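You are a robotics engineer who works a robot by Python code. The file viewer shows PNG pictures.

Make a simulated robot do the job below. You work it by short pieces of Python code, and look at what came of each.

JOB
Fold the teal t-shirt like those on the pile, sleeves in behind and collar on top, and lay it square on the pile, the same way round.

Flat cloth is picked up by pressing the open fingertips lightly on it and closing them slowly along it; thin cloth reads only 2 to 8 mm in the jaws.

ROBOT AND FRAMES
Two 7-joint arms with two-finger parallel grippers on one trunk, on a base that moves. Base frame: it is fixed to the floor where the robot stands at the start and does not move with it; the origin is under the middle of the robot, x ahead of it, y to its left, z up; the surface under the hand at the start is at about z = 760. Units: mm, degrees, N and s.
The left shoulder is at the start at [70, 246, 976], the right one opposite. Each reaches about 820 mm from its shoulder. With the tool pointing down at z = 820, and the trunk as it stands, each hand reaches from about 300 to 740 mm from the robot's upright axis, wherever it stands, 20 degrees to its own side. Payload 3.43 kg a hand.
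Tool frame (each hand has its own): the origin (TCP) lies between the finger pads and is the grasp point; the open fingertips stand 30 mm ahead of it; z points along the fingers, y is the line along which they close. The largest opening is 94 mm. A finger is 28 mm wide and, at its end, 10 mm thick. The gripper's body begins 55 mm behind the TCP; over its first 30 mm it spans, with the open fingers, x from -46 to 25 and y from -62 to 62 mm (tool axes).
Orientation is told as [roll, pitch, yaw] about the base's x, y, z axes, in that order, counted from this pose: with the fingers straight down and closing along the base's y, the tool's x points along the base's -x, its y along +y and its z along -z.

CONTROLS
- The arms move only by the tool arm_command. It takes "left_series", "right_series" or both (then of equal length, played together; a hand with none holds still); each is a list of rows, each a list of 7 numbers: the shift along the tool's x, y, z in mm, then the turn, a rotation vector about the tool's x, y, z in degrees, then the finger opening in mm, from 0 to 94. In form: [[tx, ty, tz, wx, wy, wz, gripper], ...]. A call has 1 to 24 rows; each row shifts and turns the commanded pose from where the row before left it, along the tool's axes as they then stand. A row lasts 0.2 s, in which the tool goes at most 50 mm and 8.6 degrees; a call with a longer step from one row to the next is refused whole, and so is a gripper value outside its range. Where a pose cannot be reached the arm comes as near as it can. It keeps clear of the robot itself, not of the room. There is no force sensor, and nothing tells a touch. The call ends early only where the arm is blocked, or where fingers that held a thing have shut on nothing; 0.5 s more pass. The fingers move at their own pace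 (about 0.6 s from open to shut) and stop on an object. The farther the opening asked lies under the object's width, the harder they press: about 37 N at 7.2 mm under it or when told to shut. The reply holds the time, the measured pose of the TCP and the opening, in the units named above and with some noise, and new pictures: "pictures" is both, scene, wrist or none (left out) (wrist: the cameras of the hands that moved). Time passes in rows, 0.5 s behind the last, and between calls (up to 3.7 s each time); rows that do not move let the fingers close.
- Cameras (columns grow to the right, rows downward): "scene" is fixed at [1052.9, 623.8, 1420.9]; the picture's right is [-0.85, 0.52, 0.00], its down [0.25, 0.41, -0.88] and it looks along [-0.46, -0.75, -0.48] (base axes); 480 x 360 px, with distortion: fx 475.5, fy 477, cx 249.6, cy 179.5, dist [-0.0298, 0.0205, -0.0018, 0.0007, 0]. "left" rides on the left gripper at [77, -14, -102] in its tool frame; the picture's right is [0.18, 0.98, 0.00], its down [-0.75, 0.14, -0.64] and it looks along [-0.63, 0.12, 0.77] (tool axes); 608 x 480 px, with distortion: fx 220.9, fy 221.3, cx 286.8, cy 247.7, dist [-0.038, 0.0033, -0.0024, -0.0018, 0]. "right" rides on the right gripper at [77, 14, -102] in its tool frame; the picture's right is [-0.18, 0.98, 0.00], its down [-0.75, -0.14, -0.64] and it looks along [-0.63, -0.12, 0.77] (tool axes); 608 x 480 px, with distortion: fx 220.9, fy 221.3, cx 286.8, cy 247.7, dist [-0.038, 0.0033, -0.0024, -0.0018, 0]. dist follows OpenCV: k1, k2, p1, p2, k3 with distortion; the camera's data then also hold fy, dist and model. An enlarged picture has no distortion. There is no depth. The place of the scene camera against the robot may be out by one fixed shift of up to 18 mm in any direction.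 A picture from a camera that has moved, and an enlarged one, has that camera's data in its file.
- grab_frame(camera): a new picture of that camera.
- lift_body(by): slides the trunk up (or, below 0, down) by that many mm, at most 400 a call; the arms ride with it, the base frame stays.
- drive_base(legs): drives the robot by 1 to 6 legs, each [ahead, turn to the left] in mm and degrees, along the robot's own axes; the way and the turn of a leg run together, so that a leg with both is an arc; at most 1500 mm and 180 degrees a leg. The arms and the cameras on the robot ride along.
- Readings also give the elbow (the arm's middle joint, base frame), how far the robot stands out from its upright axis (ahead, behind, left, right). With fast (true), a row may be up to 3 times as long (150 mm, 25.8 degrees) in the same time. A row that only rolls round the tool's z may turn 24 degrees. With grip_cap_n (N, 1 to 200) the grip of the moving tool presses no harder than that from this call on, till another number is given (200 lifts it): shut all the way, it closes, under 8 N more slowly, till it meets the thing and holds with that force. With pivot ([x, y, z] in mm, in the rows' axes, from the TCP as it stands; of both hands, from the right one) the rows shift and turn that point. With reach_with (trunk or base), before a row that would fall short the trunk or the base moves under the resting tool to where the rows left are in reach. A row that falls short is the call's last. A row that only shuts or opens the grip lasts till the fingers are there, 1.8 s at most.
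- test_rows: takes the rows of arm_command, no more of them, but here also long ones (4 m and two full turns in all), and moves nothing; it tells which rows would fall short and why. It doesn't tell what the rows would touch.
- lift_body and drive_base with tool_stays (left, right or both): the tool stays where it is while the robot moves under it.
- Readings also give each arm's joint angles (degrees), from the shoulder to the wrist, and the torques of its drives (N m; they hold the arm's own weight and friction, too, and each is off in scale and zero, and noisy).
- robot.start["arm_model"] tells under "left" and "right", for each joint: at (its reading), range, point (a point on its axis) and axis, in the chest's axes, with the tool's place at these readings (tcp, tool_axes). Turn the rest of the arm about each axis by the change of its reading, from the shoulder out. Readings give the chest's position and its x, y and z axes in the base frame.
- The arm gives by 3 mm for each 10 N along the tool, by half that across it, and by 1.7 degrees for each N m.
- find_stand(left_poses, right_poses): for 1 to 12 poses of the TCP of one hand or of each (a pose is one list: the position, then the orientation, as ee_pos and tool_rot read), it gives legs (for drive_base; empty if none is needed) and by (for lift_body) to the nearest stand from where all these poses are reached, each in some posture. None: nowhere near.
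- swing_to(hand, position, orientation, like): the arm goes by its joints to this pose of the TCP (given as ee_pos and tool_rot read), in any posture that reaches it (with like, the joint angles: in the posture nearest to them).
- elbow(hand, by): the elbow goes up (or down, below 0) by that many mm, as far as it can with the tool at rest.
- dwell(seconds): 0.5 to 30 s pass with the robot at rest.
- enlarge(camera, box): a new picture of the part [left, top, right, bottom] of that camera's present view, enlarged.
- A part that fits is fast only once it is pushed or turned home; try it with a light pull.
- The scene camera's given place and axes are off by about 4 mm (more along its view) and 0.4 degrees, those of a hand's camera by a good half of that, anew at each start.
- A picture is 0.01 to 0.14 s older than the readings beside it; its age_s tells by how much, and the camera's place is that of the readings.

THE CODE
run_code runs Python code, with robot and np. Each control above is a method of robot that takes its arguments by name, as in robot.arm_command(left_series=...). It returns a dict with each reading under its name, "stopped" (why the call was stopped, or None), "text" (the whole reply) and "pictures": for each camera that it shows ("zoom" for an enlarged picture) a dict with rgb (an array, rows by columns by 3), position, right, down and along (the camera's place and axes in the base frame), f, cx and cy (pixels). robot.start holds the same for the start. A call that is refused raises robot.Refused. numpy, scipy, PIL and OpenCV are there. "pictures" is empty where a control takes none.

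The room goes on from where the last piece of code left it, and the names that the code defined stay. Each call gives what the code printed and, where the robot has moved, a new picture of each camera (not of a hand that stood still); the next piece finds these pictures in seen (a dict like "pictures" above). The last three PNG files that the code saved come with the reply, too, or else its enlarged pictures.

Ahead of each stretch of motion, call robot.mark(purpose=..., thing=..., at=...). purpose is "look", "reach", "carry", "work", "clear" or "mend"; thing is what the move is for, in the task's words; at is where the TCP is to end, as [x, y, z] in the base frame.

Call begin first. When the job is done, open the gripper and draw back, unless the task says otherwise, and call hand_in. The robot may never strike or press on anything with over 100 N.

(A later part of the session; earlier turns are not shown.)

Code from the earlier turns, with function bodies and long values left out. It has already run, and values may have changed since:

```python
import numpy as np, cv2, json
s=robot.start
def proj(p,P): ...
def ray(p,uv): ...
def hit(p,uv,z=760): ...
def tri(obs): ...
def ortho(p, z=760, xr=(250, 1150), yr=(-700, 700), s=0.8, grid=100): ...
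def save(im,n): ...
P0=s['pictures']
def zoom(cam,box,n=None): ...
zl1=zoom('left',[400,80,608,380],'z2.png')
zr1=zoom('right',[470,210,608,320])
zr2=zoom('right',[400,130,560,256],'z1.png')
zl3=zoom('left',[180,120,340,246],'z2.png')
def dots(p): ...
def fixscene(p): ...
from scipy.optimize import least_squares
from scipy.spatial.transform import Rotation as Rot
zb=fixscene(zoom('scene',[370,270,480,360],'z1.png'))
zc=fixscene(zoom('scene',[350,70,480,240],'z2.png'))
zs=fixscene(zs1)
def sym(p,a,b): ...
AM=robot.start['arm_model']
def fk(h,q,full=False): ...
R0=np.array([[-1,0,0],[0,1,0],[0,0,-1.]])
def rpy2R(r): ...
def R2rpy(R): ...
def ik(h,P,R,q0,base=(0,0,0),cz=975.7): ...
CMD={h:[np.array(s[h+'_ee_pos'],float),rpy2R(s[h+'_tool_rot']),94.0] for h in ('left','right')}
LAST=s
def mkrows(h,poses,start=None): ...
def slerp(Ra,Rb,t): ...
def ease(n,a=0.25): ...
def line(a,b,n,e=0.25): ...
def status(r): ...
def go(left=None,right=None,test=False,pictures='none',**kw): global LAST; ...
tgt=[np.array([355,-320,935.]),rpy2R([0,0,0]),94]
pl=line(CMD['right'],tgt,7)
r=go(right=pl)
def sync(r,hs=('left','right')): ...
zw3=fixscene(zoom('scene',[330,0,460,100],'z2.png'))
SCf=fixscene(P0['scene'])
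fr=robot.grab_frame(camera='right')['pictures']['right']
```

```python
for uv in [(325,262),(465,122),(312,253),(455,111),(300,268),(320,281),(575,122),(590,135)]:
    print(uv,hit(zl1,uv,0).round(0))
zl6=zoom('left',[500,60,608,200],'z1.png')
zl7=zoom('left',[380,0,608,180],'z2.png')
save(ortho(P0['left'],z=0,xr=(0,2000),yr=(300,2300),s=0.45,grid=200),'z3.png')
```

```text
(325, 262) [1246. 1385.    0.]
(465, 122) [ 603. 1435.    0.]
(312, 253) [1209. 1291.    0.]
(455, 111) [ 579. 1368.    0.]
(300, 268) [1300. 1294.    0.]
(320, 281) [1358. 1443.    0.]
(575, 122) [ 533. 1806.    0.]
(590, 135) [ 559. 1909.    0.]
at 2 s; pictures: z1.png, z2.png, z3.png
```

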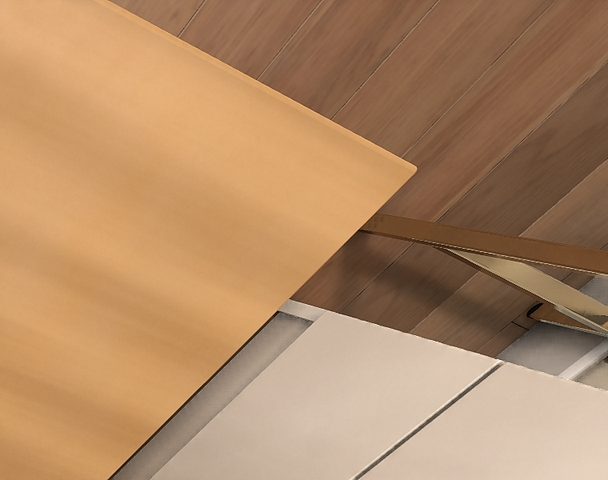

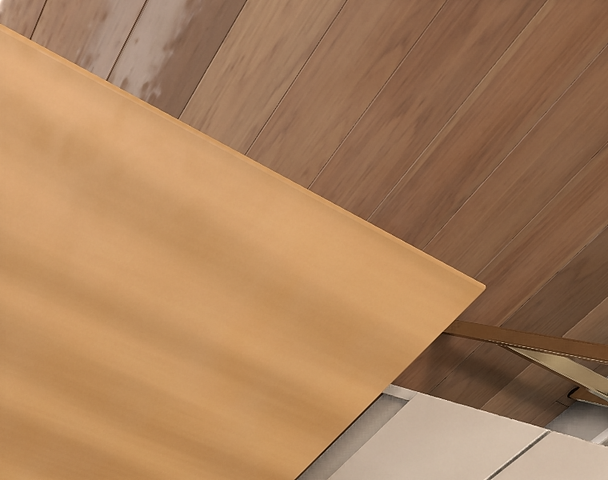

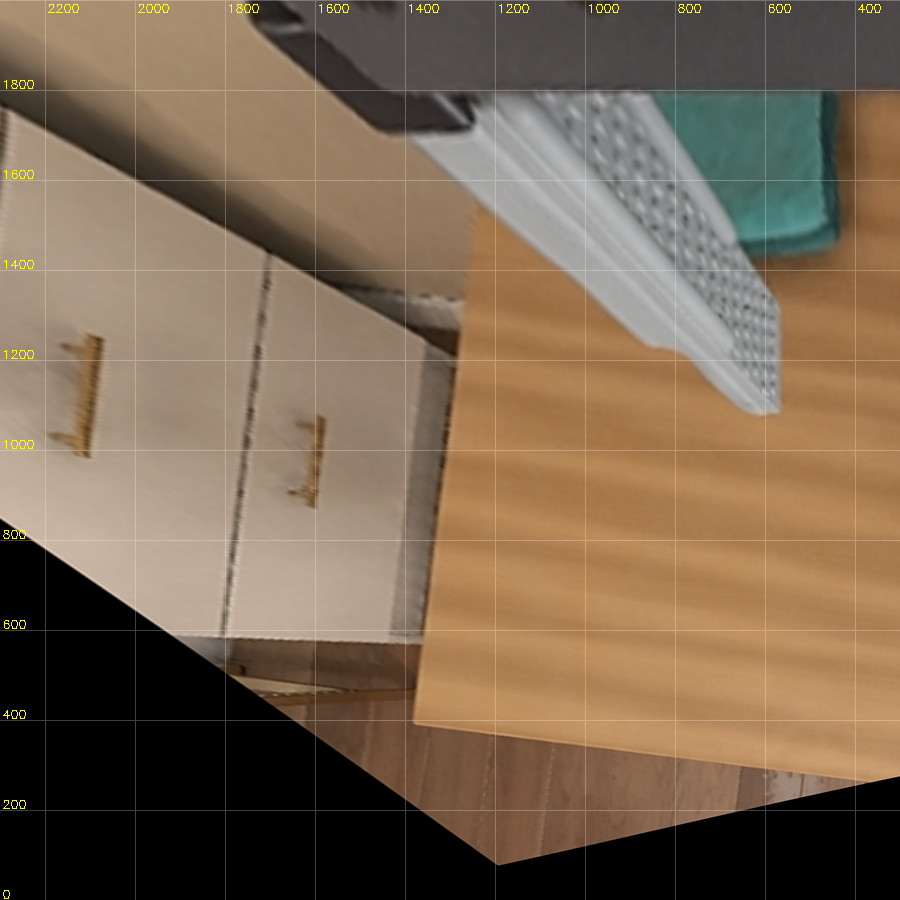

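```python
robot.mark(purpose='reach',thing='teal t-shirt (stand clear of the wall)',at=[607,70,790])
r=robot.drive_base(legs=[[0,50]]); LAST=r
sync(r); status(r); print(r['stands out'])
fl=robot.grab_frame(camera='left')['pictures']['left']; save(fl['rgb'],'z1.png')
fr=robot.grab_frame(camera='right')['pictures']['right']; save(fr['rgb'],'z2.png')
```

```text
t 5.1 stopped None base [1.7, 1.8, 50.5] chest z 975.5
  left [333.7, 498.8, 1061.2] [0.0, 0.0, 50.3] w 93.9 err [0. 0. 0.] q [130.0, -11.9, 25.5, 24.4, 36.5, -133.1, 71.1] tq [19.5, 1.23, 2.91, -8.14, 0.31, -0.05, 0.11] elb [59.0, 344.0, 1135.0]
  right [572.1, 188.1, 1048.0] [-0.3, -0.1, 50.4] w 93.9 err [0. 0. 0.] q [156.8, 36.4, 31.9, 79.9, -3.7, -116.5, 57.4] tq [13.91, -6.43, 5.71, -6.09, 0.26, 0.07, 0.23] elb [433.0, -113.0, 1188.0]
[650.0, 270.0, 310.0, 480.0]
at 5 s; pictures: scene, right, left, z1.png, z2.png
```

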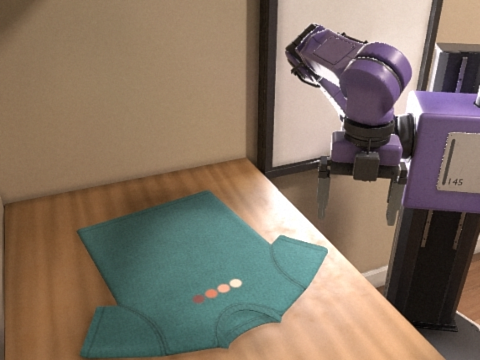

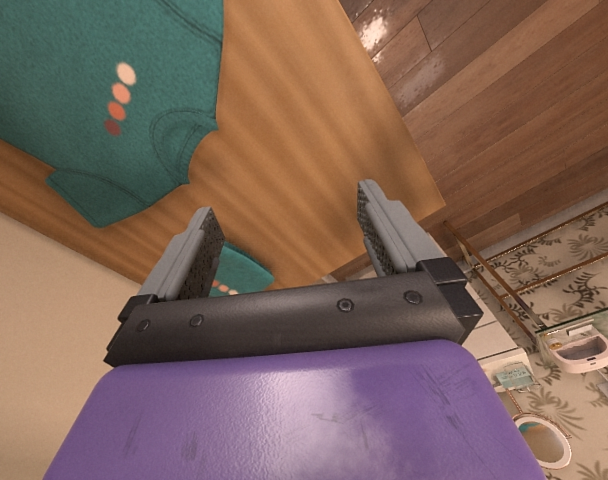

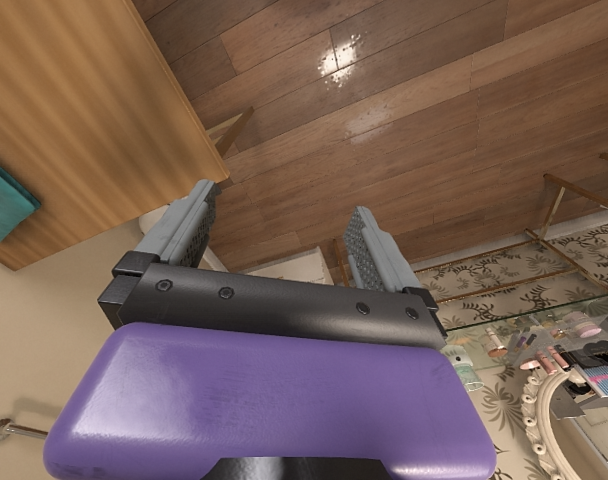

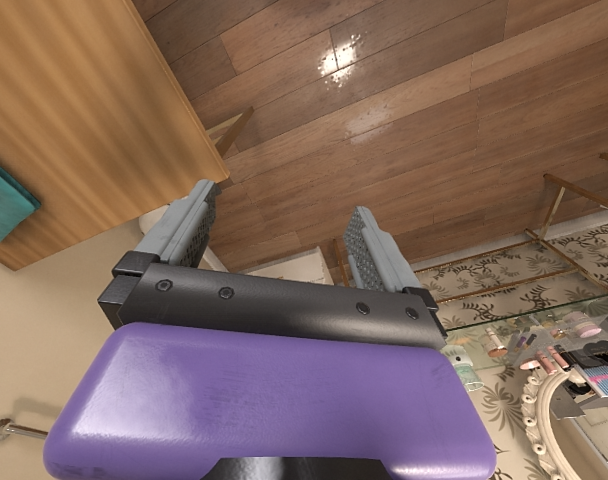

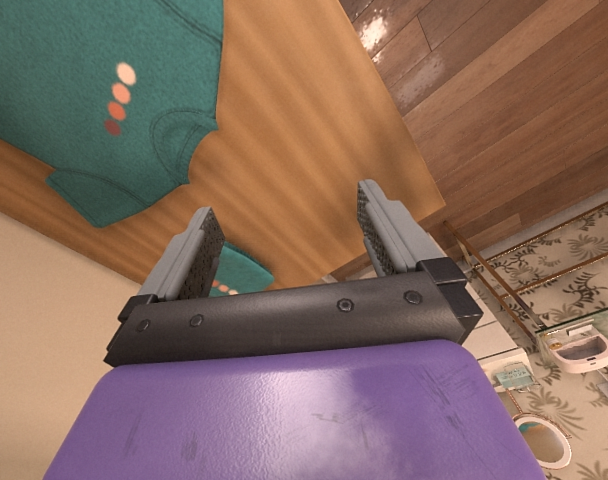

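```python
zl8=zoom('left',[170,80,290,200],'z1.png')
print('foot',hit(fl,(253,109),0).round(0))
print('corner',tri([(fl,(230,177)),(P0['left'],(569,106)),(fr,(446,204))]))
zl9=zoom('left',[0,150,100,280],'z2.png')
zr9=zoom('right',[195,230,285,301],'z3.png')
```

```text
foot [506. 493.   0.]
corner (array([473.1312064 , 524.74745897, 750.90805543]), [array([ 0.4, -0.3]), array([ 3. , -0.1]), array([-1.9, -0.5])])
at 5 s; pictures: z1.png, z2.png, z3.png
```

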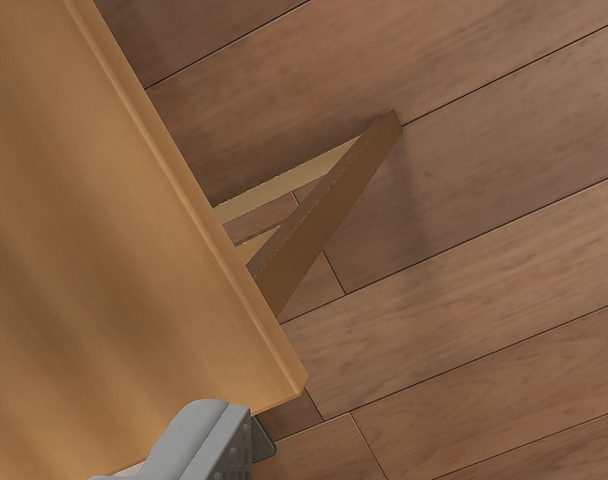

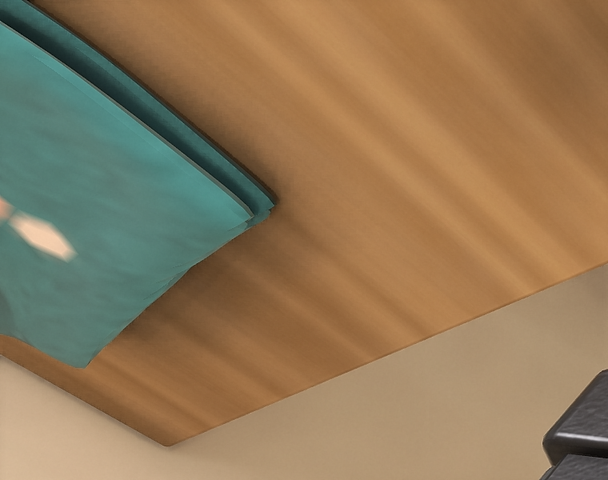

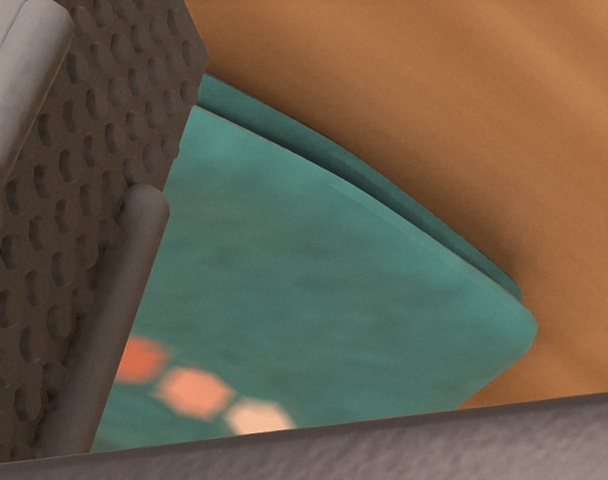

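```python
print('far-left table corner',tri([(zl9,(170,446)),(zr1,(349,405))]))
print('pile far-left top',tri([(zl9,(85,366)),(zr1,(410,364))]))
print('pile light dot',tri([(zl9,(42,237)),(zr1,(425,275)),(zr9,(262,422))]))
print('pile 2nd dot',tri([(zr1,(367,282)),(zr9,(196,391))]))
print('pile near-left',tri([(zl9,(250,214)),(zr9,(532,315))]))
for uv,ref in [((126,73),(664.4,-30.2)),((121,93),(693,-29.7)),((117,110),(721.5,-28.8)),((217,129),(645.4,103.2)),((188,183),(760.3,107.1))]:
    print(hit(fr,uv,766.3).round(1),ref)
print(hit(zl8,(303,385),761), hit(zl6,(416,168),761))
save(ortho(zl9,z=798,xr=(780,1130),yr=(130,450),s=2.2,grid=50),'z1.png')
save(ortho(zr1,z=798,xr=(780,1130),yr=(130,450),s=2.2,grid=50),'z2.png')
```

```text
far-left table corner (array([1169.56949045,  436.92242618,  759.25960333]), [array([-2.3,  2. ]), array([-1.7, -2.4])])
pile far-left top (array([1049.20350408,  375.98272038,  796.46695085]), [array([-4.,  3.]), array([-2.5, -3.5])])
pile light dot (array([946.17032211, 322.45496636, 796.7325976 ]), [array([-4.8, -0.9]), array([-4.7, -2.3]), array([4.8, 4.8])])
pile 2nd dot (array([945.79884992, 291.26821404, 797.77253171]), [array([-0.5, -2.3]), array([-2.2,  3.3])])
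pile near-left (array([844.27625053, 370.18416082, 784.37753535]), [array([ 1.1, -1.7]), array([-0.1,  3. ])])
[662.1 -32.3 766.3] (664.4, -30.2)
[691.5 -31.3 766.3] (693, -29.7)
[718.5 -30.1 766.3] (721.5, -28.8)
[645.2 102.7 766.3] (645.4, 103.2)
[759.9 105.1 766.3] (760.3, 107.1)
[470.28900339 519.36676182 761.        ] [476.95544391 509.69666589 761.        ]
at 5 s; pictures: z1.png, z2.png
```

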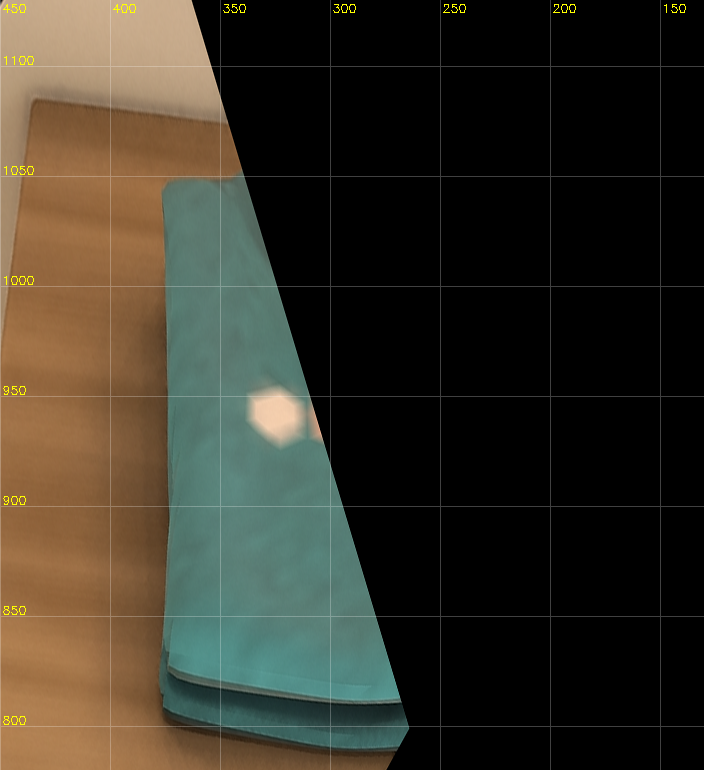

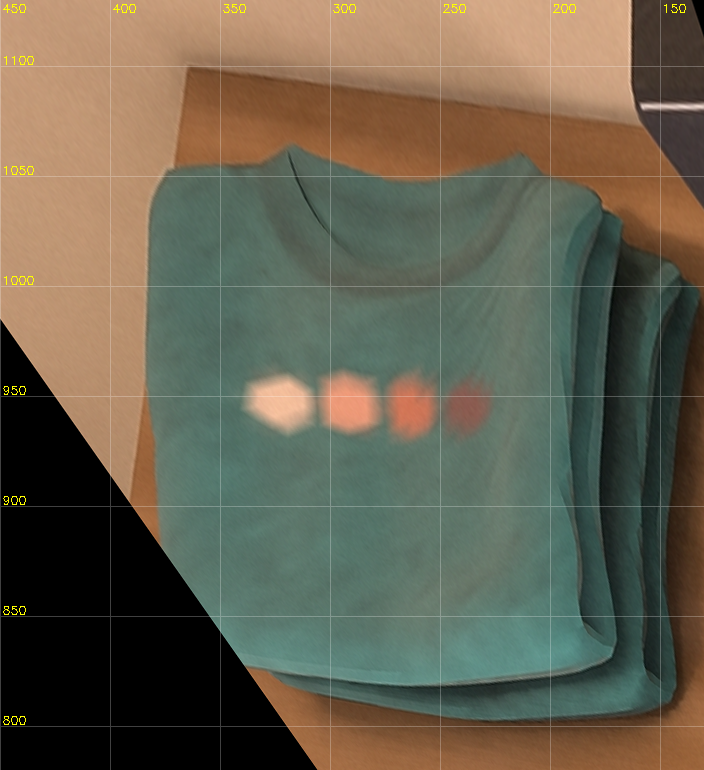

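```python
def Rz(a): return Rot.from_euler('z',a,degrees=True).as_matrix()
def Ry(a): return Rot.from_euler('y',a,degrees=True).as_matrix()
def Rx(a): return Rot.from_euler('x',a,degrees=True).as_matrix()
def tip(p,R,g): # pose from fingertip position
    return [np.array(p,float)-30*R[:,2],R,g]
def ikel(h,P,R,base,cz,q0,ez):
    # ik with wanted elbow height
    Rb=Rz(base[2]); o=np.array([base[0],base[1],cz])
    Pl=Rb.T@(np.array(P,float)-o); Rl=Rb.T@R; rg=np.array(AM[h]['range'])
    def f(q):
        T,A,pts=fk(h,q,True); return np.r_[T-Pl,200*Rot.from_matrix(A@Rl.T).as_rotvec(),0.01*(q-q0),0.02*(pts[3][2]-ez)]
    r=least_squares(f,np.clip(q0,rg[:,0]+2.1,rg[:,1]-2.1),bounds=(rg[:,0]+2,rg[:,1]-2))
    T,A,pts=fk(h,r.x,True)
    return r.x,np.linalg.norm(r.fun[:6]),Rb@pts[3]+o
YL=Rz(-90+1.45)@R0; YR=Rz(90+1.45)@R0
seq={'left':[((607,65,760),YL),((800,65,965),Ry(-15)@YL),((630,65,770),Ry(-30)@YL),((801,70,760),YL),((612,70,960),YL),((780,70,770),Ry(15)@YL),((635,-145,760),R0)],
     'right':[((619,-375,760),YR),((812,-375,965),Ry(-15)@YR),((642,-375,770),Ry(-30)@YR),((813,-370,760),YR),((624,-370,960),YR),((792,-370,770),Ry(15)@YR),((790,-145,760),Rz(180)@R0)]}
for cz in (976,1076):
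  for h in seq:
    q=np.array(LAST[h+'_joint angles'],float)
    for p,R in seq[h]:
        P=tip(p,R,0)[0]
        q,e,el=ikel(h,P,R,(250,120,0),cz,q,20)
        print(cz,h,p,q.round(0),round(e,1),el.round(0))
```

```text
976 left (607, 65, 760) [  95.   13.   87.  108.  -53. -105.   40.] 0.0 [608. 400. 999.]
976 left (800, 65, 965) [  93.   -4.  124.   66.  -53. -154.   37.] 0.0 [ 605.  320. 1007.]
976 left (630, 65, 770) [  94.   10.   85.  121.  -78. -117.   61.] 0.0 [610. 387. 993.]
976 left (801, 70, 760) [  94.    2.   85.   62.  -51. -106.    5.] 0.0 [610. 346. 991.]
976 left (612, 70, 960) [  97.    5.  117.   96.   -9. -159.   76.] 0.0 [ 607.  367. 1024.]
976 left (780, 70, 770) [  92.   -5.   86.   47.  -32. -122.    6.] 0.0 [606. 313. 987.]
976 left (635, -145, 760) [  90.  -21.   90.   66.  -59. -100.  118.] 34.9 [579. 235. 978.]
976 right (619, -375, 760) [  98.  103.   84.  115.  -54. -113.  -43.] 0.0 [ 286. -415.  968.]
976 right (812, -375, 965) [  97.   65.  116.   72.  -49. -135.  -35.] 0.0 [ 466. -376. 1007.]
976 right (642, -375, 770) [ 83. 121.  92. 128. -77. -64. -65.] 0.0 [ 198. -390.  992.]
976 right (813, -370, 760) [  98.   63.   78.   68.  -51. -106.  -53.] 0.0 [ 477. -370.  993.]
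976 right (624, -370, 960) [  67.   94.  145.  105.   -7. -162.   -4.] 12.4 [ 328. -416.  999.]
976 right (792, -370, 770) [  91.   54.   89.   54.  -40. -134.  -42.] 0.0 [ 514. -343.  979.]
976 right (790, -145, 760) [  95.   53.   84.   94.  -53. -106. -106.] 0.0 [ 517. -340.  991.]
1076 left (607, 65, 760) [ 96.   8.  69. 105. -65. -82.  31.] 0.0 [ 610.  379. 1098.]
1076 left (800, 65, 965) [  94.    5.  102.   76.  -62. -121.   22.] 0.0 [ 610.  364. 1101.]
1076 left (630, 65, 770) [ 96.   4.  67. 117. -94. -97.  61.] 0.0 [ 610.  360. 1094.]
1076 left (801, 70, 760) [ 95.  -3.  63.  59. -47. -83.  -7.] 0.0 [ 607.  323. 1087.]
1076 left (612, 70, 960) [  94.   12.  103.  105.  -36. -128.   52.] 0.0 [ 608.  397. 1105.]
1076 left (780, 70, 770) [ 94. -11.  57.  42. -21. -98. -14.] 0.0 [ 600.  288. 1078.]
1076 left (635, -145, 760) [ 73. -21.  90.  64. -78. -97. 115.] 36.7 [568. 235. 999.]
1076 right (619, -375, 760) [ 93. 100.  72. 112. -70. -90. -52.] 0.0 [ 297. -416. 1065.]
1076 right (812, -375, 965) [ 102.   73.   91.   82.  -56. -107.  -49.] 0.0 [ 429. -395. 1100.]
1076 right (642, -375, 770) [ 77. 115.  78. 124. -95. -45. -65.] 0.0 [ 224. -401. 1091.]
1076 right (813, -370, 760) [ 99.  58.  58.  65. -51. -83. -65.] 0.0 [ 495. -358. 1087.]
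1076 right (624, -370, 960) [  91.   98.  106.  111.  -34. -135.  -28.] 0.0 [ 306. -417. 1084.]
1076 right (792, -370, 770) [  95.   49.   58.   50.  -37. -104.  -61.] 0.0 [ 530. -327. 1080.]
1076 right (790, -145, 760) [  99.   49.   63.   91.  -61.  -82. -116.] 0.0 [ 531. -326. 1094.]
at 5 s; pictures: none, as the robot has not moved
```

```python
robot.mark(purpose='reach',thing='teal t-shirt',at=[607,65,790])
r=robot.drive_base(legs=[[278,-50.5]]); LAST=r
sync(r); status(r); print(r['stands out'])
if not r['stopped']:
    r=robot.lift_body(by=100,tool_stays='both'); LAST=r
    sync(r); status(r); print(r['stands out'])
```

```text
t 8.2 stopped None base [247.0, 116.0, -0.4] chest z 975.5
  left [843.9, 170.5, 1061.0] [0.0, 0.0, -0.6] w 93.9 err [0. 0. 0.] q [129.8, -12.0, 25.5, 24.1, 36.7, -133.4, 71.2] tq [20.13, 1.42, 2.77, -8.14, 0.32, -0.05, 0.12] elb [550.0, 286.0, 1135.0]
  right [753.4, -210.7, 1047.7] [-0.3, 0.0, -0.5] w 93.9 err [0. 0. 0.] q [156.8, 36.3, 31.8, 79.9, -3.7, -116.4, 57.2] tq [13.57, -6.99, 5.61, -6.15, 0.29, -0.02, 0.24] elb [431.0, -292.0, 1188.0]
[650.0, 270.0, 310.0, 480.0]
t 10.3 stopped None base [247.0, 116.0, -0.4] chest z 1075.8
  left [843.9, 170.7, 1060.4] [-0.1, 0.0, -0.5] w 93.9 err [0. 0. 0.] q [136.2, -9.6, 21.2, 53.0, 22.8, -99.9, 53.5] tq [19.67, 1.15, 2.86, -8.1, 0.2, 0.09, 0.07] elb [534.0, 300.0, 1262.0]
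  right [753.0, -210.6, 1047.1] [-0.3, 0.0, -0.5] w 93.9 err [0. 0. 0.] q [152.4, 43.4, 30.3, 92.9, -19.5, -99.8, 54.6] tq [13.6, -6.77, 6.45, -5.45, 0.2, 0.11, 0.2] elb [437.0, -321.0, 1260.0]
[660.0, 270.0, 310.0, 510.0]
at 10 s; pictures: scene, right, left
```

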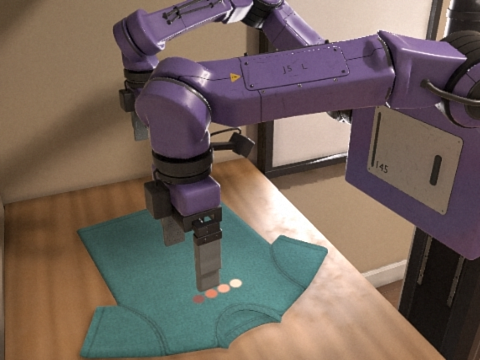

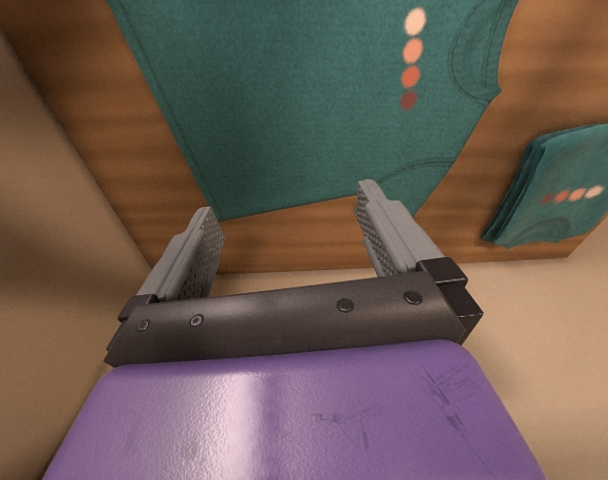

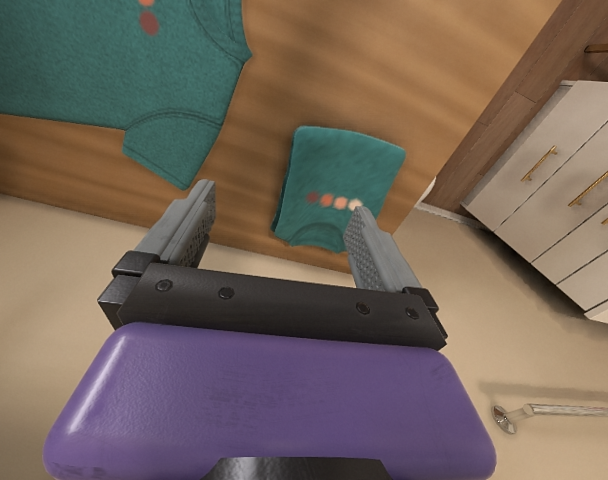

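```python
zp=zoom('left',[255,115,425,260],'z1.png')
zp2=zoom('right',[470,115,608,260])
save(np.hstack([ortho(zp,z=797,xr=(800,1100),yr=(150,410),s=2.4,grid=50),ortho(zp2,z=797,xr=(800,1100),yr=(150,410),s=2.4,grid=50)]),'z2.png')
ANG=1.45
ex=np.array([np.cos(np.radians(ANG)),np.sin(np.radians(ANG)),0]); ey=np.array([-ex[1],ex[0],0])
C0=np.array([703.5,105,0.])   # middle between the collar tips
def S(u,v,z): return C0+u*ex+v*ey+np.array([0,0,z])
print(S(-95,-45,0),S(-95,-478,0),S(95,-45,0),S(95,-478,0))
gl=tip(S(-95,-47,790),YL,50); gr=tip(S(-95,-477,790),YR,50)
go(left=line(CMD['left'],gl,15),right=line(CMD['right'],gr,15),test=True)
```

```text
[609.66912592  57.61047512   0.        ] [ 620.62600597 -375.2508731     0.        ] [799.60828564  62.41834396   0.        ] [ 810.56516569 -370.44300426    0.        ]
every row is in reach
at 10 s; pictures: scene, z1.png, z2.png
```

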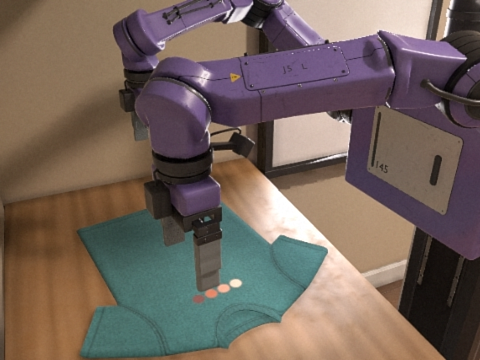

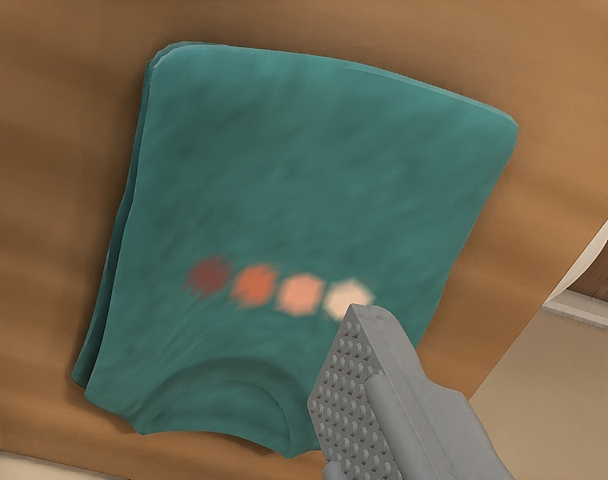

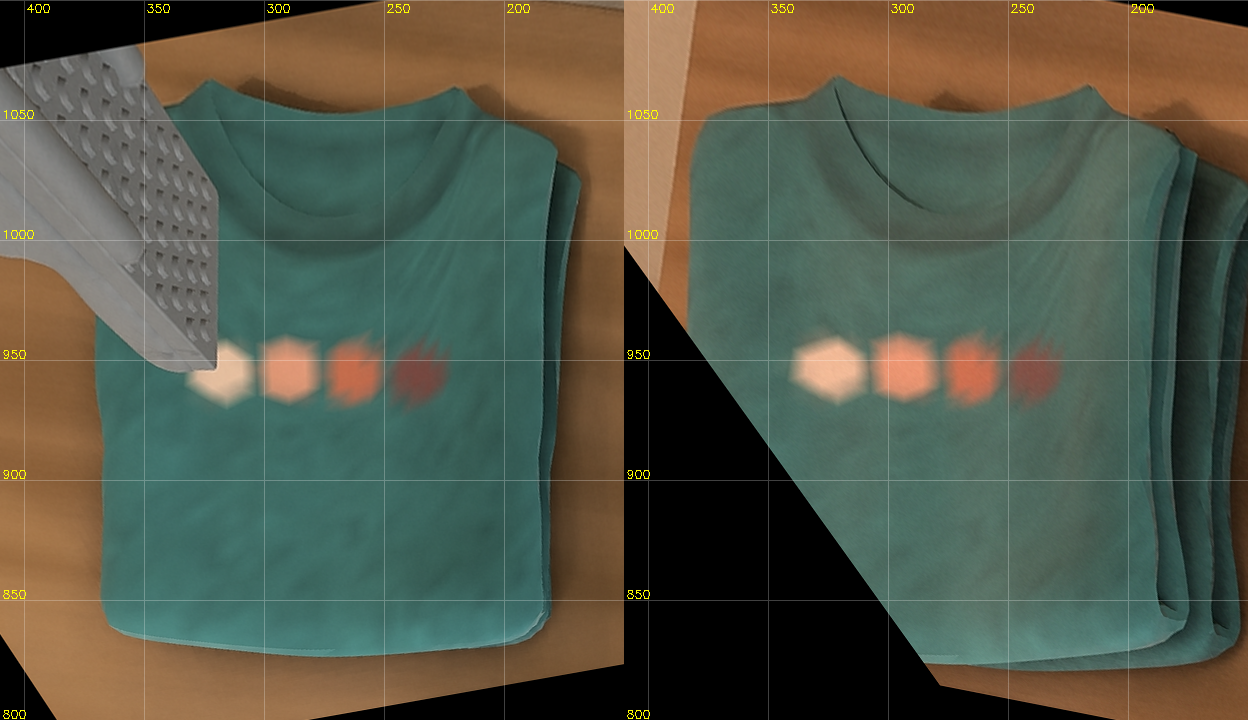

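```python
U=97
gl=tip(S(-U,-47,782),YL,48); gr=tip(S(-U,-480,782),YR,48)
robot.mark(purpose='reach',thing='teal t-shirt, near fold line',at=[float(x) for x in tip(S(-U,-47,760),YL,48)[0]])
pl=line(CMD['left'],gl,15); pr=line(CMD['right'],gr,15)
print(np.abs(np.array(mkrows('left',pl))).max(0),np.abs(np.array(mkrows('right',pr))).max(0))
r=go(left=pl,right=pr); print(r['stands out'])
```

```text
[1.73741285e+01 2.26096315e+01 2.14038949e+01 6.84412193e-03
 6.61506537e-03 7.58030461e+00 9.32699997e+01] [1.84004396e+01 1.14799757e+01 2.02941238e+01 2.00306059e-02
 2.07241957e-02 7.91604155e+00 9.32699997e+01]
t 13.2 stopped stopped in row 13 (right hand): the arm was blocked; the commanded pose is now the measured one base [247.0, 116.0, -0.4] chest z 1074.6
  left [660.4, 82.1, 868.7] [0.0, 0.1, -68.5] w 53.0 err [52.7 26.5 56.7] q [141.9, -11.7, 39.3, 101.6, -9.3, -51.3, 0.5] tq [14.58, 3.53, 4.91, -6.59, 0.28, -0.06, 0.1] elb [508.0, 282.0, 1281.0]
  right [650.5, -337.7, 867.1] [-0.2, -0.3, 70.3] w 52.8 err [31.8 39.6 55.1] q [150.1, 96.6, 30.2, 113.2, -58.3, -112.4, -14.3] tq [8.0, -11.53, 8.55, -0.29, 0.26, -0.03, 0.23] elb [324.0, -421.0, 1046.0]
t: 13.2
left_ee_pos: [660.4, 82.1, 868.7]
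left_tool_rot: [0.0, 0.1, -68.5]
left_gripper_width: 53.0
left_joint angles: [141.9, -11.7, 39.3, 101.6, -9.3, -51.3, 0.5]
left_joint torques: [14.58, 3.53, 4.91, -6.59, 0.28, -0.06, 0.1]
left_elbow: [508.0, 282.0, 1281.0]
right_ee_pos: [650.5, -337.7, 867.1]
right_tool_rot: [-0.2, -0.3, 70.3]
right_gripper_width: 52.8
right_joint angles: [150.1, 96.6, 30.2, 113.2, -58.3, -112.4, -14.3]
right_joint torques: [8.0, -11.53, 8.55, -0.29, 0.26, -0.03, 0.23]
right_elbow: [324.0, -421.0, 1046.0]
left joints allow a turn about the tool's z of: [250.0, -10.0]
right joints allow a turn about the tool's z of: [180.0, -160.0]
trunk travel left (down, up): [-655.0, 185.0]
robot x, y, heading: [247.0, 116.0, -0.4]
stands out: [470.0, 270.0, 310.0, 600.0]
chest position: [246.2, 115.4, 1074.6]
chest axes: [[1.0, -0.0091, -0.0002], [0.0091, 1.0, -0.0006], [0.0003, 0.0006, 1.0]]
stopped in row 13 (right hand): the arm was blocked; the commanded pose is now the measured one
[470.0, 270.0, 310.0, 600.0]
at 13 s; pictures: scene, right, left
```

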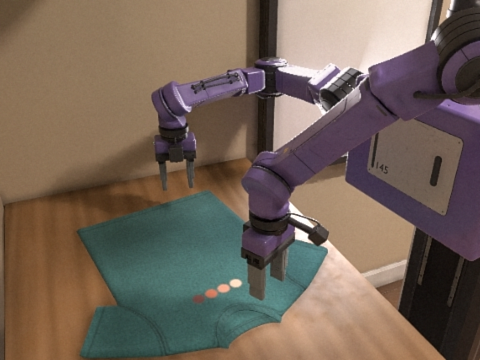

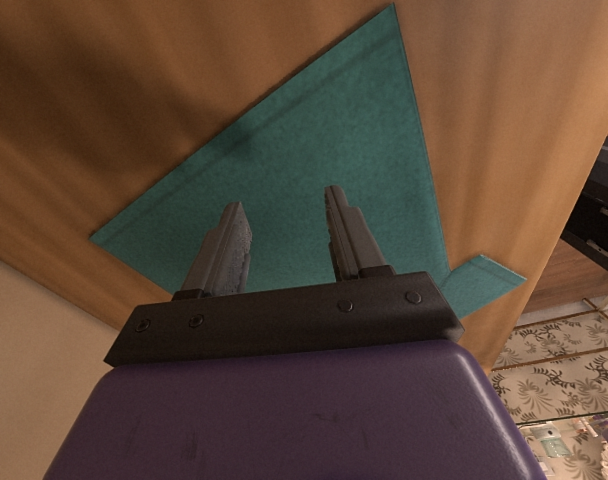

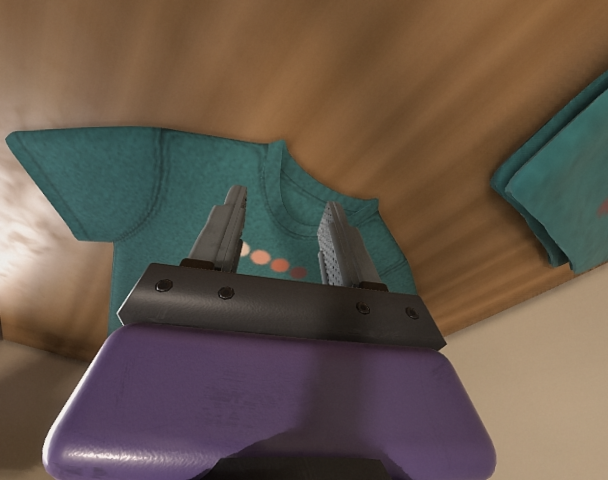

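```python
sync(LAST)
zf=fixscene(zoom('scene',[200,20,400,190],'z1.png'))
print('elbow px',proj(zf,[324,-421,1046]),proj(zf,[324,-484,1046]))
SCf2=fixscene(seen['scene'])
for uv in [(259,170),(273,177),(257,60),(274,60),(392,150)]:
    d=ray(SCf2,uv);o=SCf2['position']
    out=[]
    for off in (0,25,50):
        # wall plane: y = -530-0.14*(x-335)+off
        t=(-530+off+0.14*335-o[1]-0.14*o[0])/(d[1]+0.14*d[0]); out.append((o+t*d).round(0))
    print(uv,out)
```

```text
elbow px [177.43840972 120.9723788 ] [151.20868287 109.31011533]
(259, 170) [array([ 292., -524.,  709.]), array([ 307., -501.,  723.]), array([ 321., -478.,  737.])]
(273, 177) [array([ 241., -517.,  672.]), array([ 256., -494.,  687.]), array([ 272., -471.,  702.])]
(257, 60) [array([ 302., -525., 1067.]), array([ 316., -502., 1074.]), array([ 331., -479., 1081.])]
(274, 60) [array([ 248., -518., 1061.]), array([ 263., -495., 1068.]), array([ 279., -472., 1075.])]
(392, 150) [array([-242., -449.,  679.]), array([-217., -428.,  694.]), array([-191., -406.,  709.])]
at 13 s; pictures: z1.png
```

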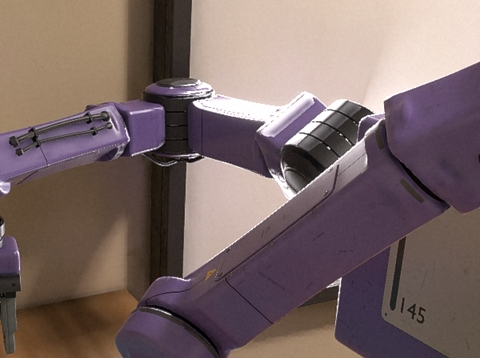

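```python
robot.mark(purpose='mend',thing='stand clear of the window frame',at=[645,-312,867])
r=robot.drive_base(legs=[[0,60],[68,0],[0,-64]]); LAST=r
sync(r); status(r); print(r['stands out'])
```

```text
t 19.9 stopped None base [275.7, 173.0, -3.2] chest z 1074.7
  left [693.8, 119.6, 870.0] [0.3, 0.2, -70.9] w 49.9 err [0. 0. 0.] q [142.2, -11.7, 39.2, 101.5, -9.2, -51.4, 0.7] tq [14.22, 3.76, 5.23, -6.43, 0.27, -0.06, 0.09] elb [549.0, 326.0, 1282.0]
  right [662.7, -300.2, 867.0] [0.0, -0.3, 67.5] w 49.9 err [0. 0. 0.] q [150.0, 96.2, 30.2, 113.1, -58.1, -112.2, -14.2] tq [8.17, -12.54, 8.25, -0.55, 0.18, 0.1, 0.21] elb [333.0, -368.0, 1048.0]
[470.0, 270.0, 310.0, 600.0]
at 20 s; pictures: scene, right, left
```

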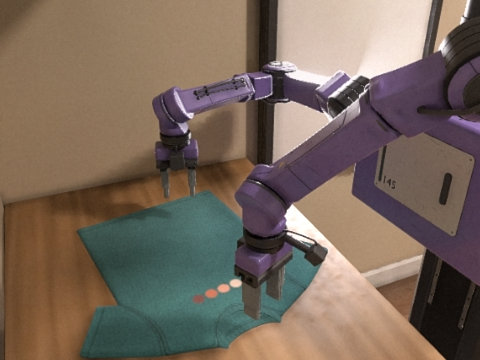

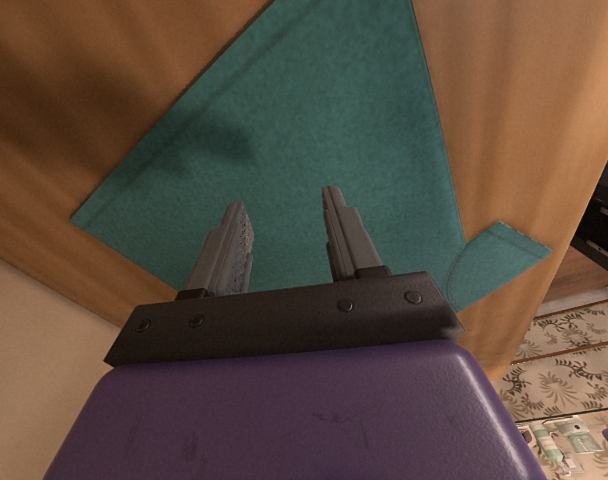

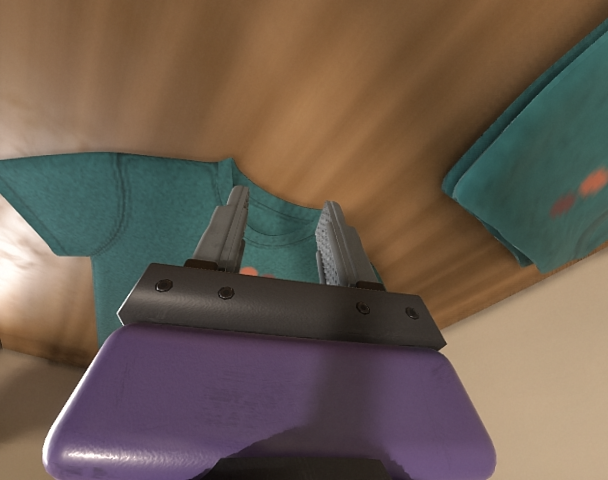

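```python
def Tilt(a): return Rot.from_rotvec(ey*np.radians(a)).as_matrix()
VL,VR=-47,-480
def pair(u,z,tilt,g,sp=0):
    return tip(S(u,VL+sp,z),Tilt(tilt)@YL,g), tip(S(u,VR-sp,z),Tilt(tilt)@YR,g)
keys=[pair(-U,782,0,48),pair(-U,760,0,48),pair(100,965,0,48),pair(-U+22,772,-30,48),pair(-U-20,840,-30,48),pair(U,800,0,48),pair(U,760,0,48),pair(-95,960,0,48),pair(U-22,772,20,48)]
go(left=[k[0] for k in keys[:4]],right=[k[1] for k in keys[:4]],test=True)
go(left=[k[0] for k in keys[5:]],right=[k[1] for k in keys[5:]],test=True)
gl,gr=keys[0]
robot.mark(purpose='reach',thing='teal t-shirt, near fold line',at=[float(x) for x in keys[1][0][0]])
pl=line(CMD['left'],gl,7); pr=line(CMD['right'],gr,7)
r=go(left=pl,right=pr); print(r['stands out'])
```

```text
every row is in reach
every row is in reach
t 21.9 stopped None base [275.7, 173.0, -3.2] chest z 1075.0
  left [607.0, 55.7, 812.1] [0.0, 0.2, -88.3] w 47.1 err [-0.7  0.1  0.1] q [130.2, -16.9, 51.6, 102.2, -32.6, -49.6, 12.4] tq [12.44, 3.75, 7.72, -5.81, 0.4, -0.09, 0.08] elb [576.0, 295.0, 1235.0]
  right [618.4, -377.1, 812.2] [-0.1, 0.0, 91.4] w 46.9 err [-0.3  0.2  0.2] q [149.2, 115.5, 34.6, 107.7, -69.3, -120.5, -51.1] tq [5.53, -12.67, 8.38, 1.44, 0.14, 0.05, 0.24] elb [286.0, -344.0, 969.0]
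[430.0, 270.0, 310.0, 630.0]
at 22 s; pictures: scene, right, left
```

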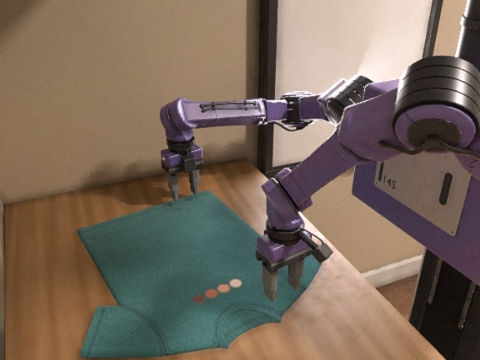

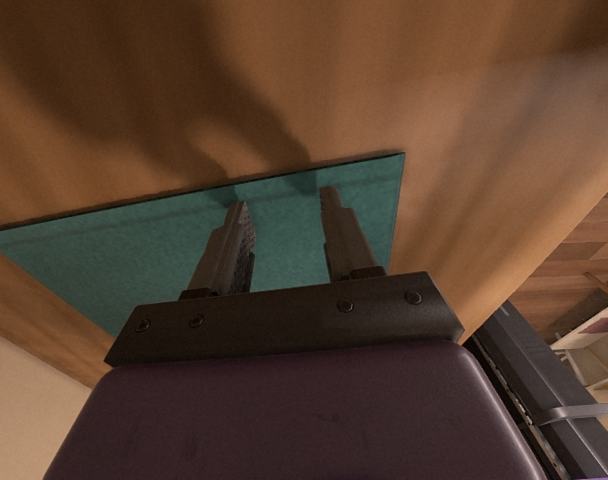

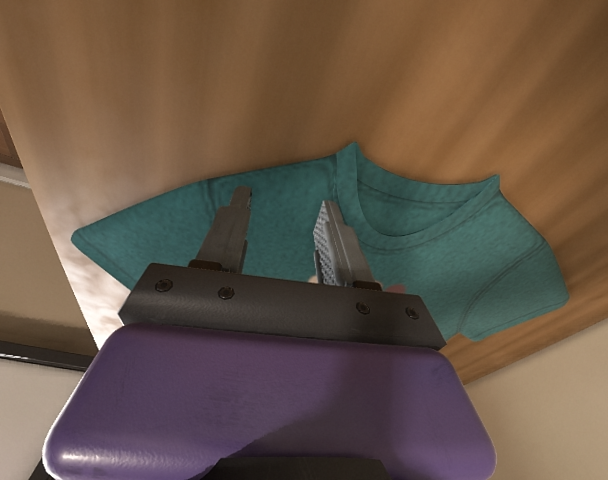

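```python
hl=seen['left'];hr=seen['right']
zh=zoom('right',[290,110,450,236],'z1.png')
print('hem corner',tri([(hr,(405,152)),(P0['right'],(245.5,152.5))]))
print('collar',tri([(hl,(356,142)),(zr2,(484,147)),(zl3,(473,160))]))
a=ortho(hl,z=765,xr=(520,720),yr=(-20,140),s=3,grid=20); b=ortho(hr,z=765,xr=(520,720),yr=(-460,-300),s=3,grid=20)
save(np.hstack([a,b]),'z2.png')
```

```text
hem corner (array([ 534.87424195, -397.34907928,  760.50811778]), [array([-0.2,  0.2]), array([-0.1, -0. ])])
collar (array([644.64553636, 104.22471788, 765.45078866]), [array([3.4, 2.6]), array([-0.8, -1.4]), array([ 2.9, -3.8])])
at 22 s; pictures: z1.png, z2.png
```

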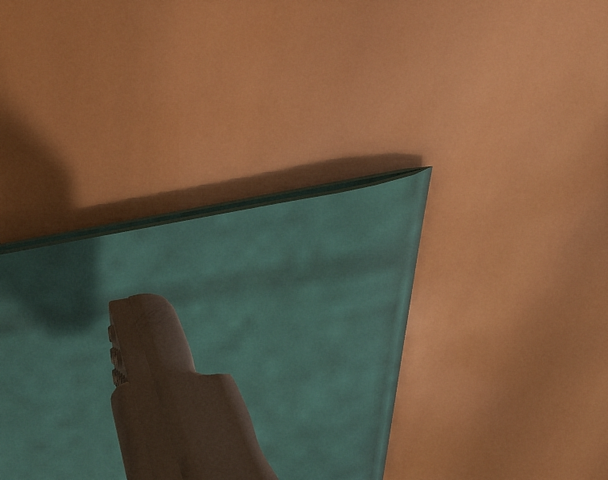

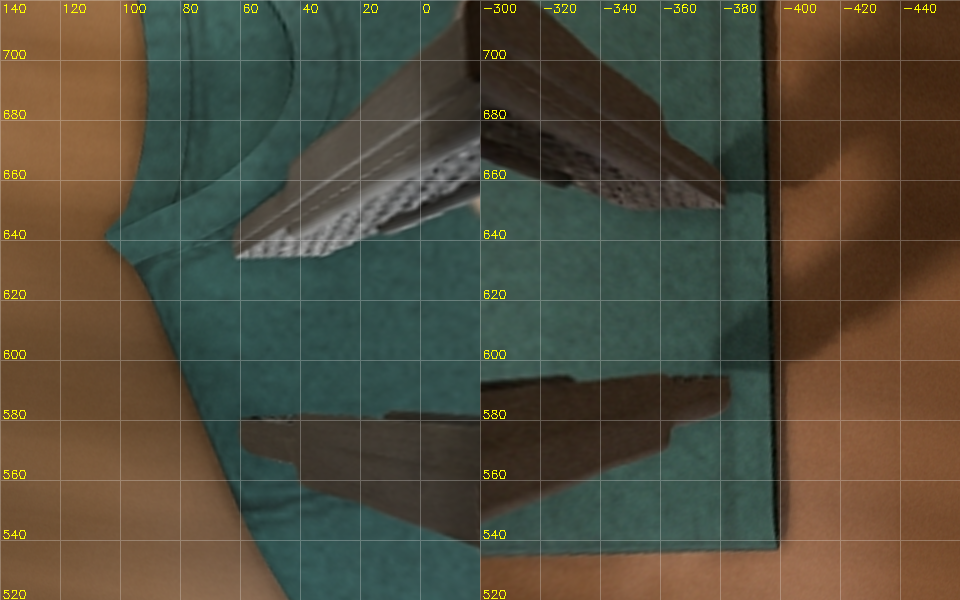

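```python
gl,gr=pair(-U,759,0,48)
r=go(left=line(CMD['left'],gl,5),right=line(CMD['right'],gr,5))
zh=zoom('right',[200,130,400,288],'z1.png'); zh=zoom('left',[190,130,390,288],'z2.png')
```

```text
t 23.4 stopped None base [275.7, 173.0, -3.2] chest z 1074.2
  left [607.6, 55.3, 792.2] [0.1, -0.1, -88.8] w 47.1 err [-0.1 -0.3  3.2] q [123.6, -15.4, 52.2, 101.1, -41.2, -51.4, 17.5] tq [10.68, 1.6, 6.56, -3.83, 0.41, -0.14, 0.11] elb [595.0, 301.0, 1210.0]
  right [618.4, -377.2, 792.5] [-0.2, 0.2, 91.4] w 46.9 err [-0.3  0.1  3.5] q [150.4, 116.8, 31.5, 106.7, -73.2, -117.4, -53.4] tq [3.58, -11.14, 4.73, 0.63, 0.38, 0.21, 0.22] elb [285.0, -341.0, 961.0]
at 23 s; pictures: scene, right, left, z1.png, z2.png
```

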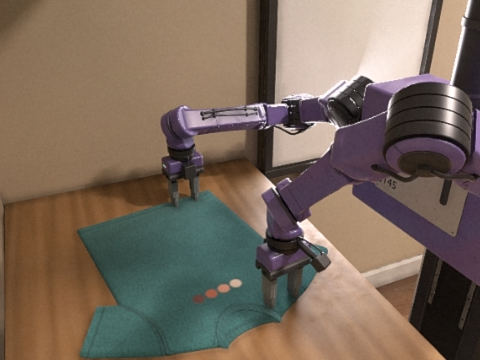

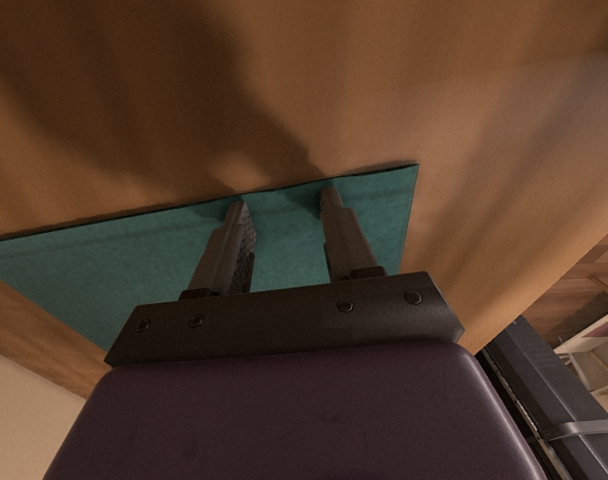

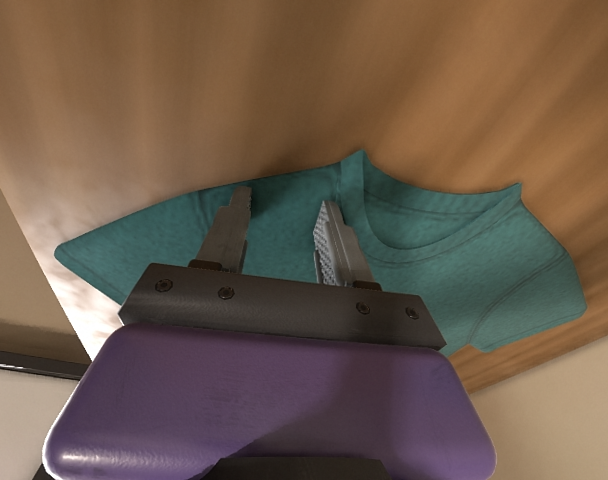

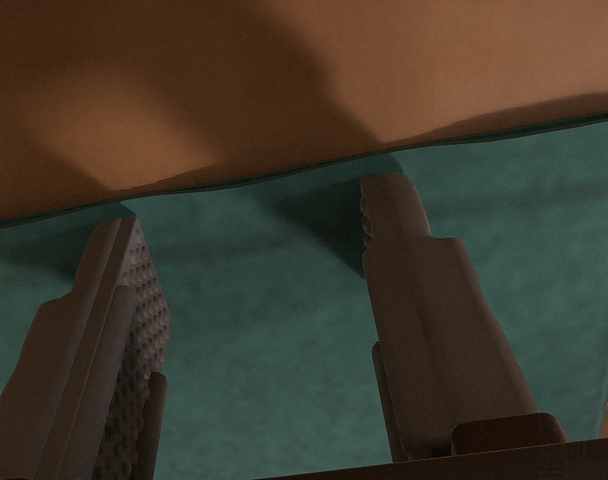

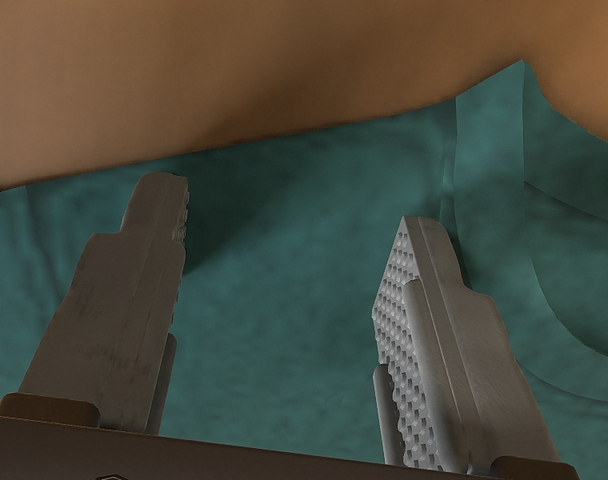

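```python
def close_slow(ws):
    L=[[CMD['left'][0],CMD['left'][1],w] for w in ws]; R=[[CMD['right'][0],CMD['right'][1],w] for w in ws]
    return go(left=L,right=R)
robot.mark(purpose='work',thing='teal t-shirt, pinch the near fold line',at=[float(x) for x in CMD['left'][0]])
r=close_slow([43,38,33,28,23,18,13,7,0])
zh=zoom('right',[200,130,400,288],'z1.png'); zh=zoom('left',[190,130,390,288],'z2.png')
```

```text
t 30.9 stopped None base [275.7, 173.0, -3.2] chest z 1073.9
  left [607.7, 55.4, 792.3] [0.2, -0.2, -88.8] w 4.0 err [-0.  -0.2  3.3] q [123.8, -15.5, 52.1, 101.2, -41.2, -51.1, 17.5] tq [11.0, 1.76, 6.96, -3.63, 0.39, 0.04, 0.12] elb [595.0, 301.0, 1211.0]
  right [618.7, -376.9, 792.6] [-0.2, 0.2, 91.3] w 7.7 err [0.  0.4 3.6] q [150.2, 116.5, 31.5, 106.6, -73.1, -117.1, -53.5] tq [3.27, -10.96, 5.08, 0.74, 0.31, 0.05, 0.23] elb [285.0, -341.0, 961.0]
at 31 s; pictures: scene, right, left, z1.png, z2.png
```

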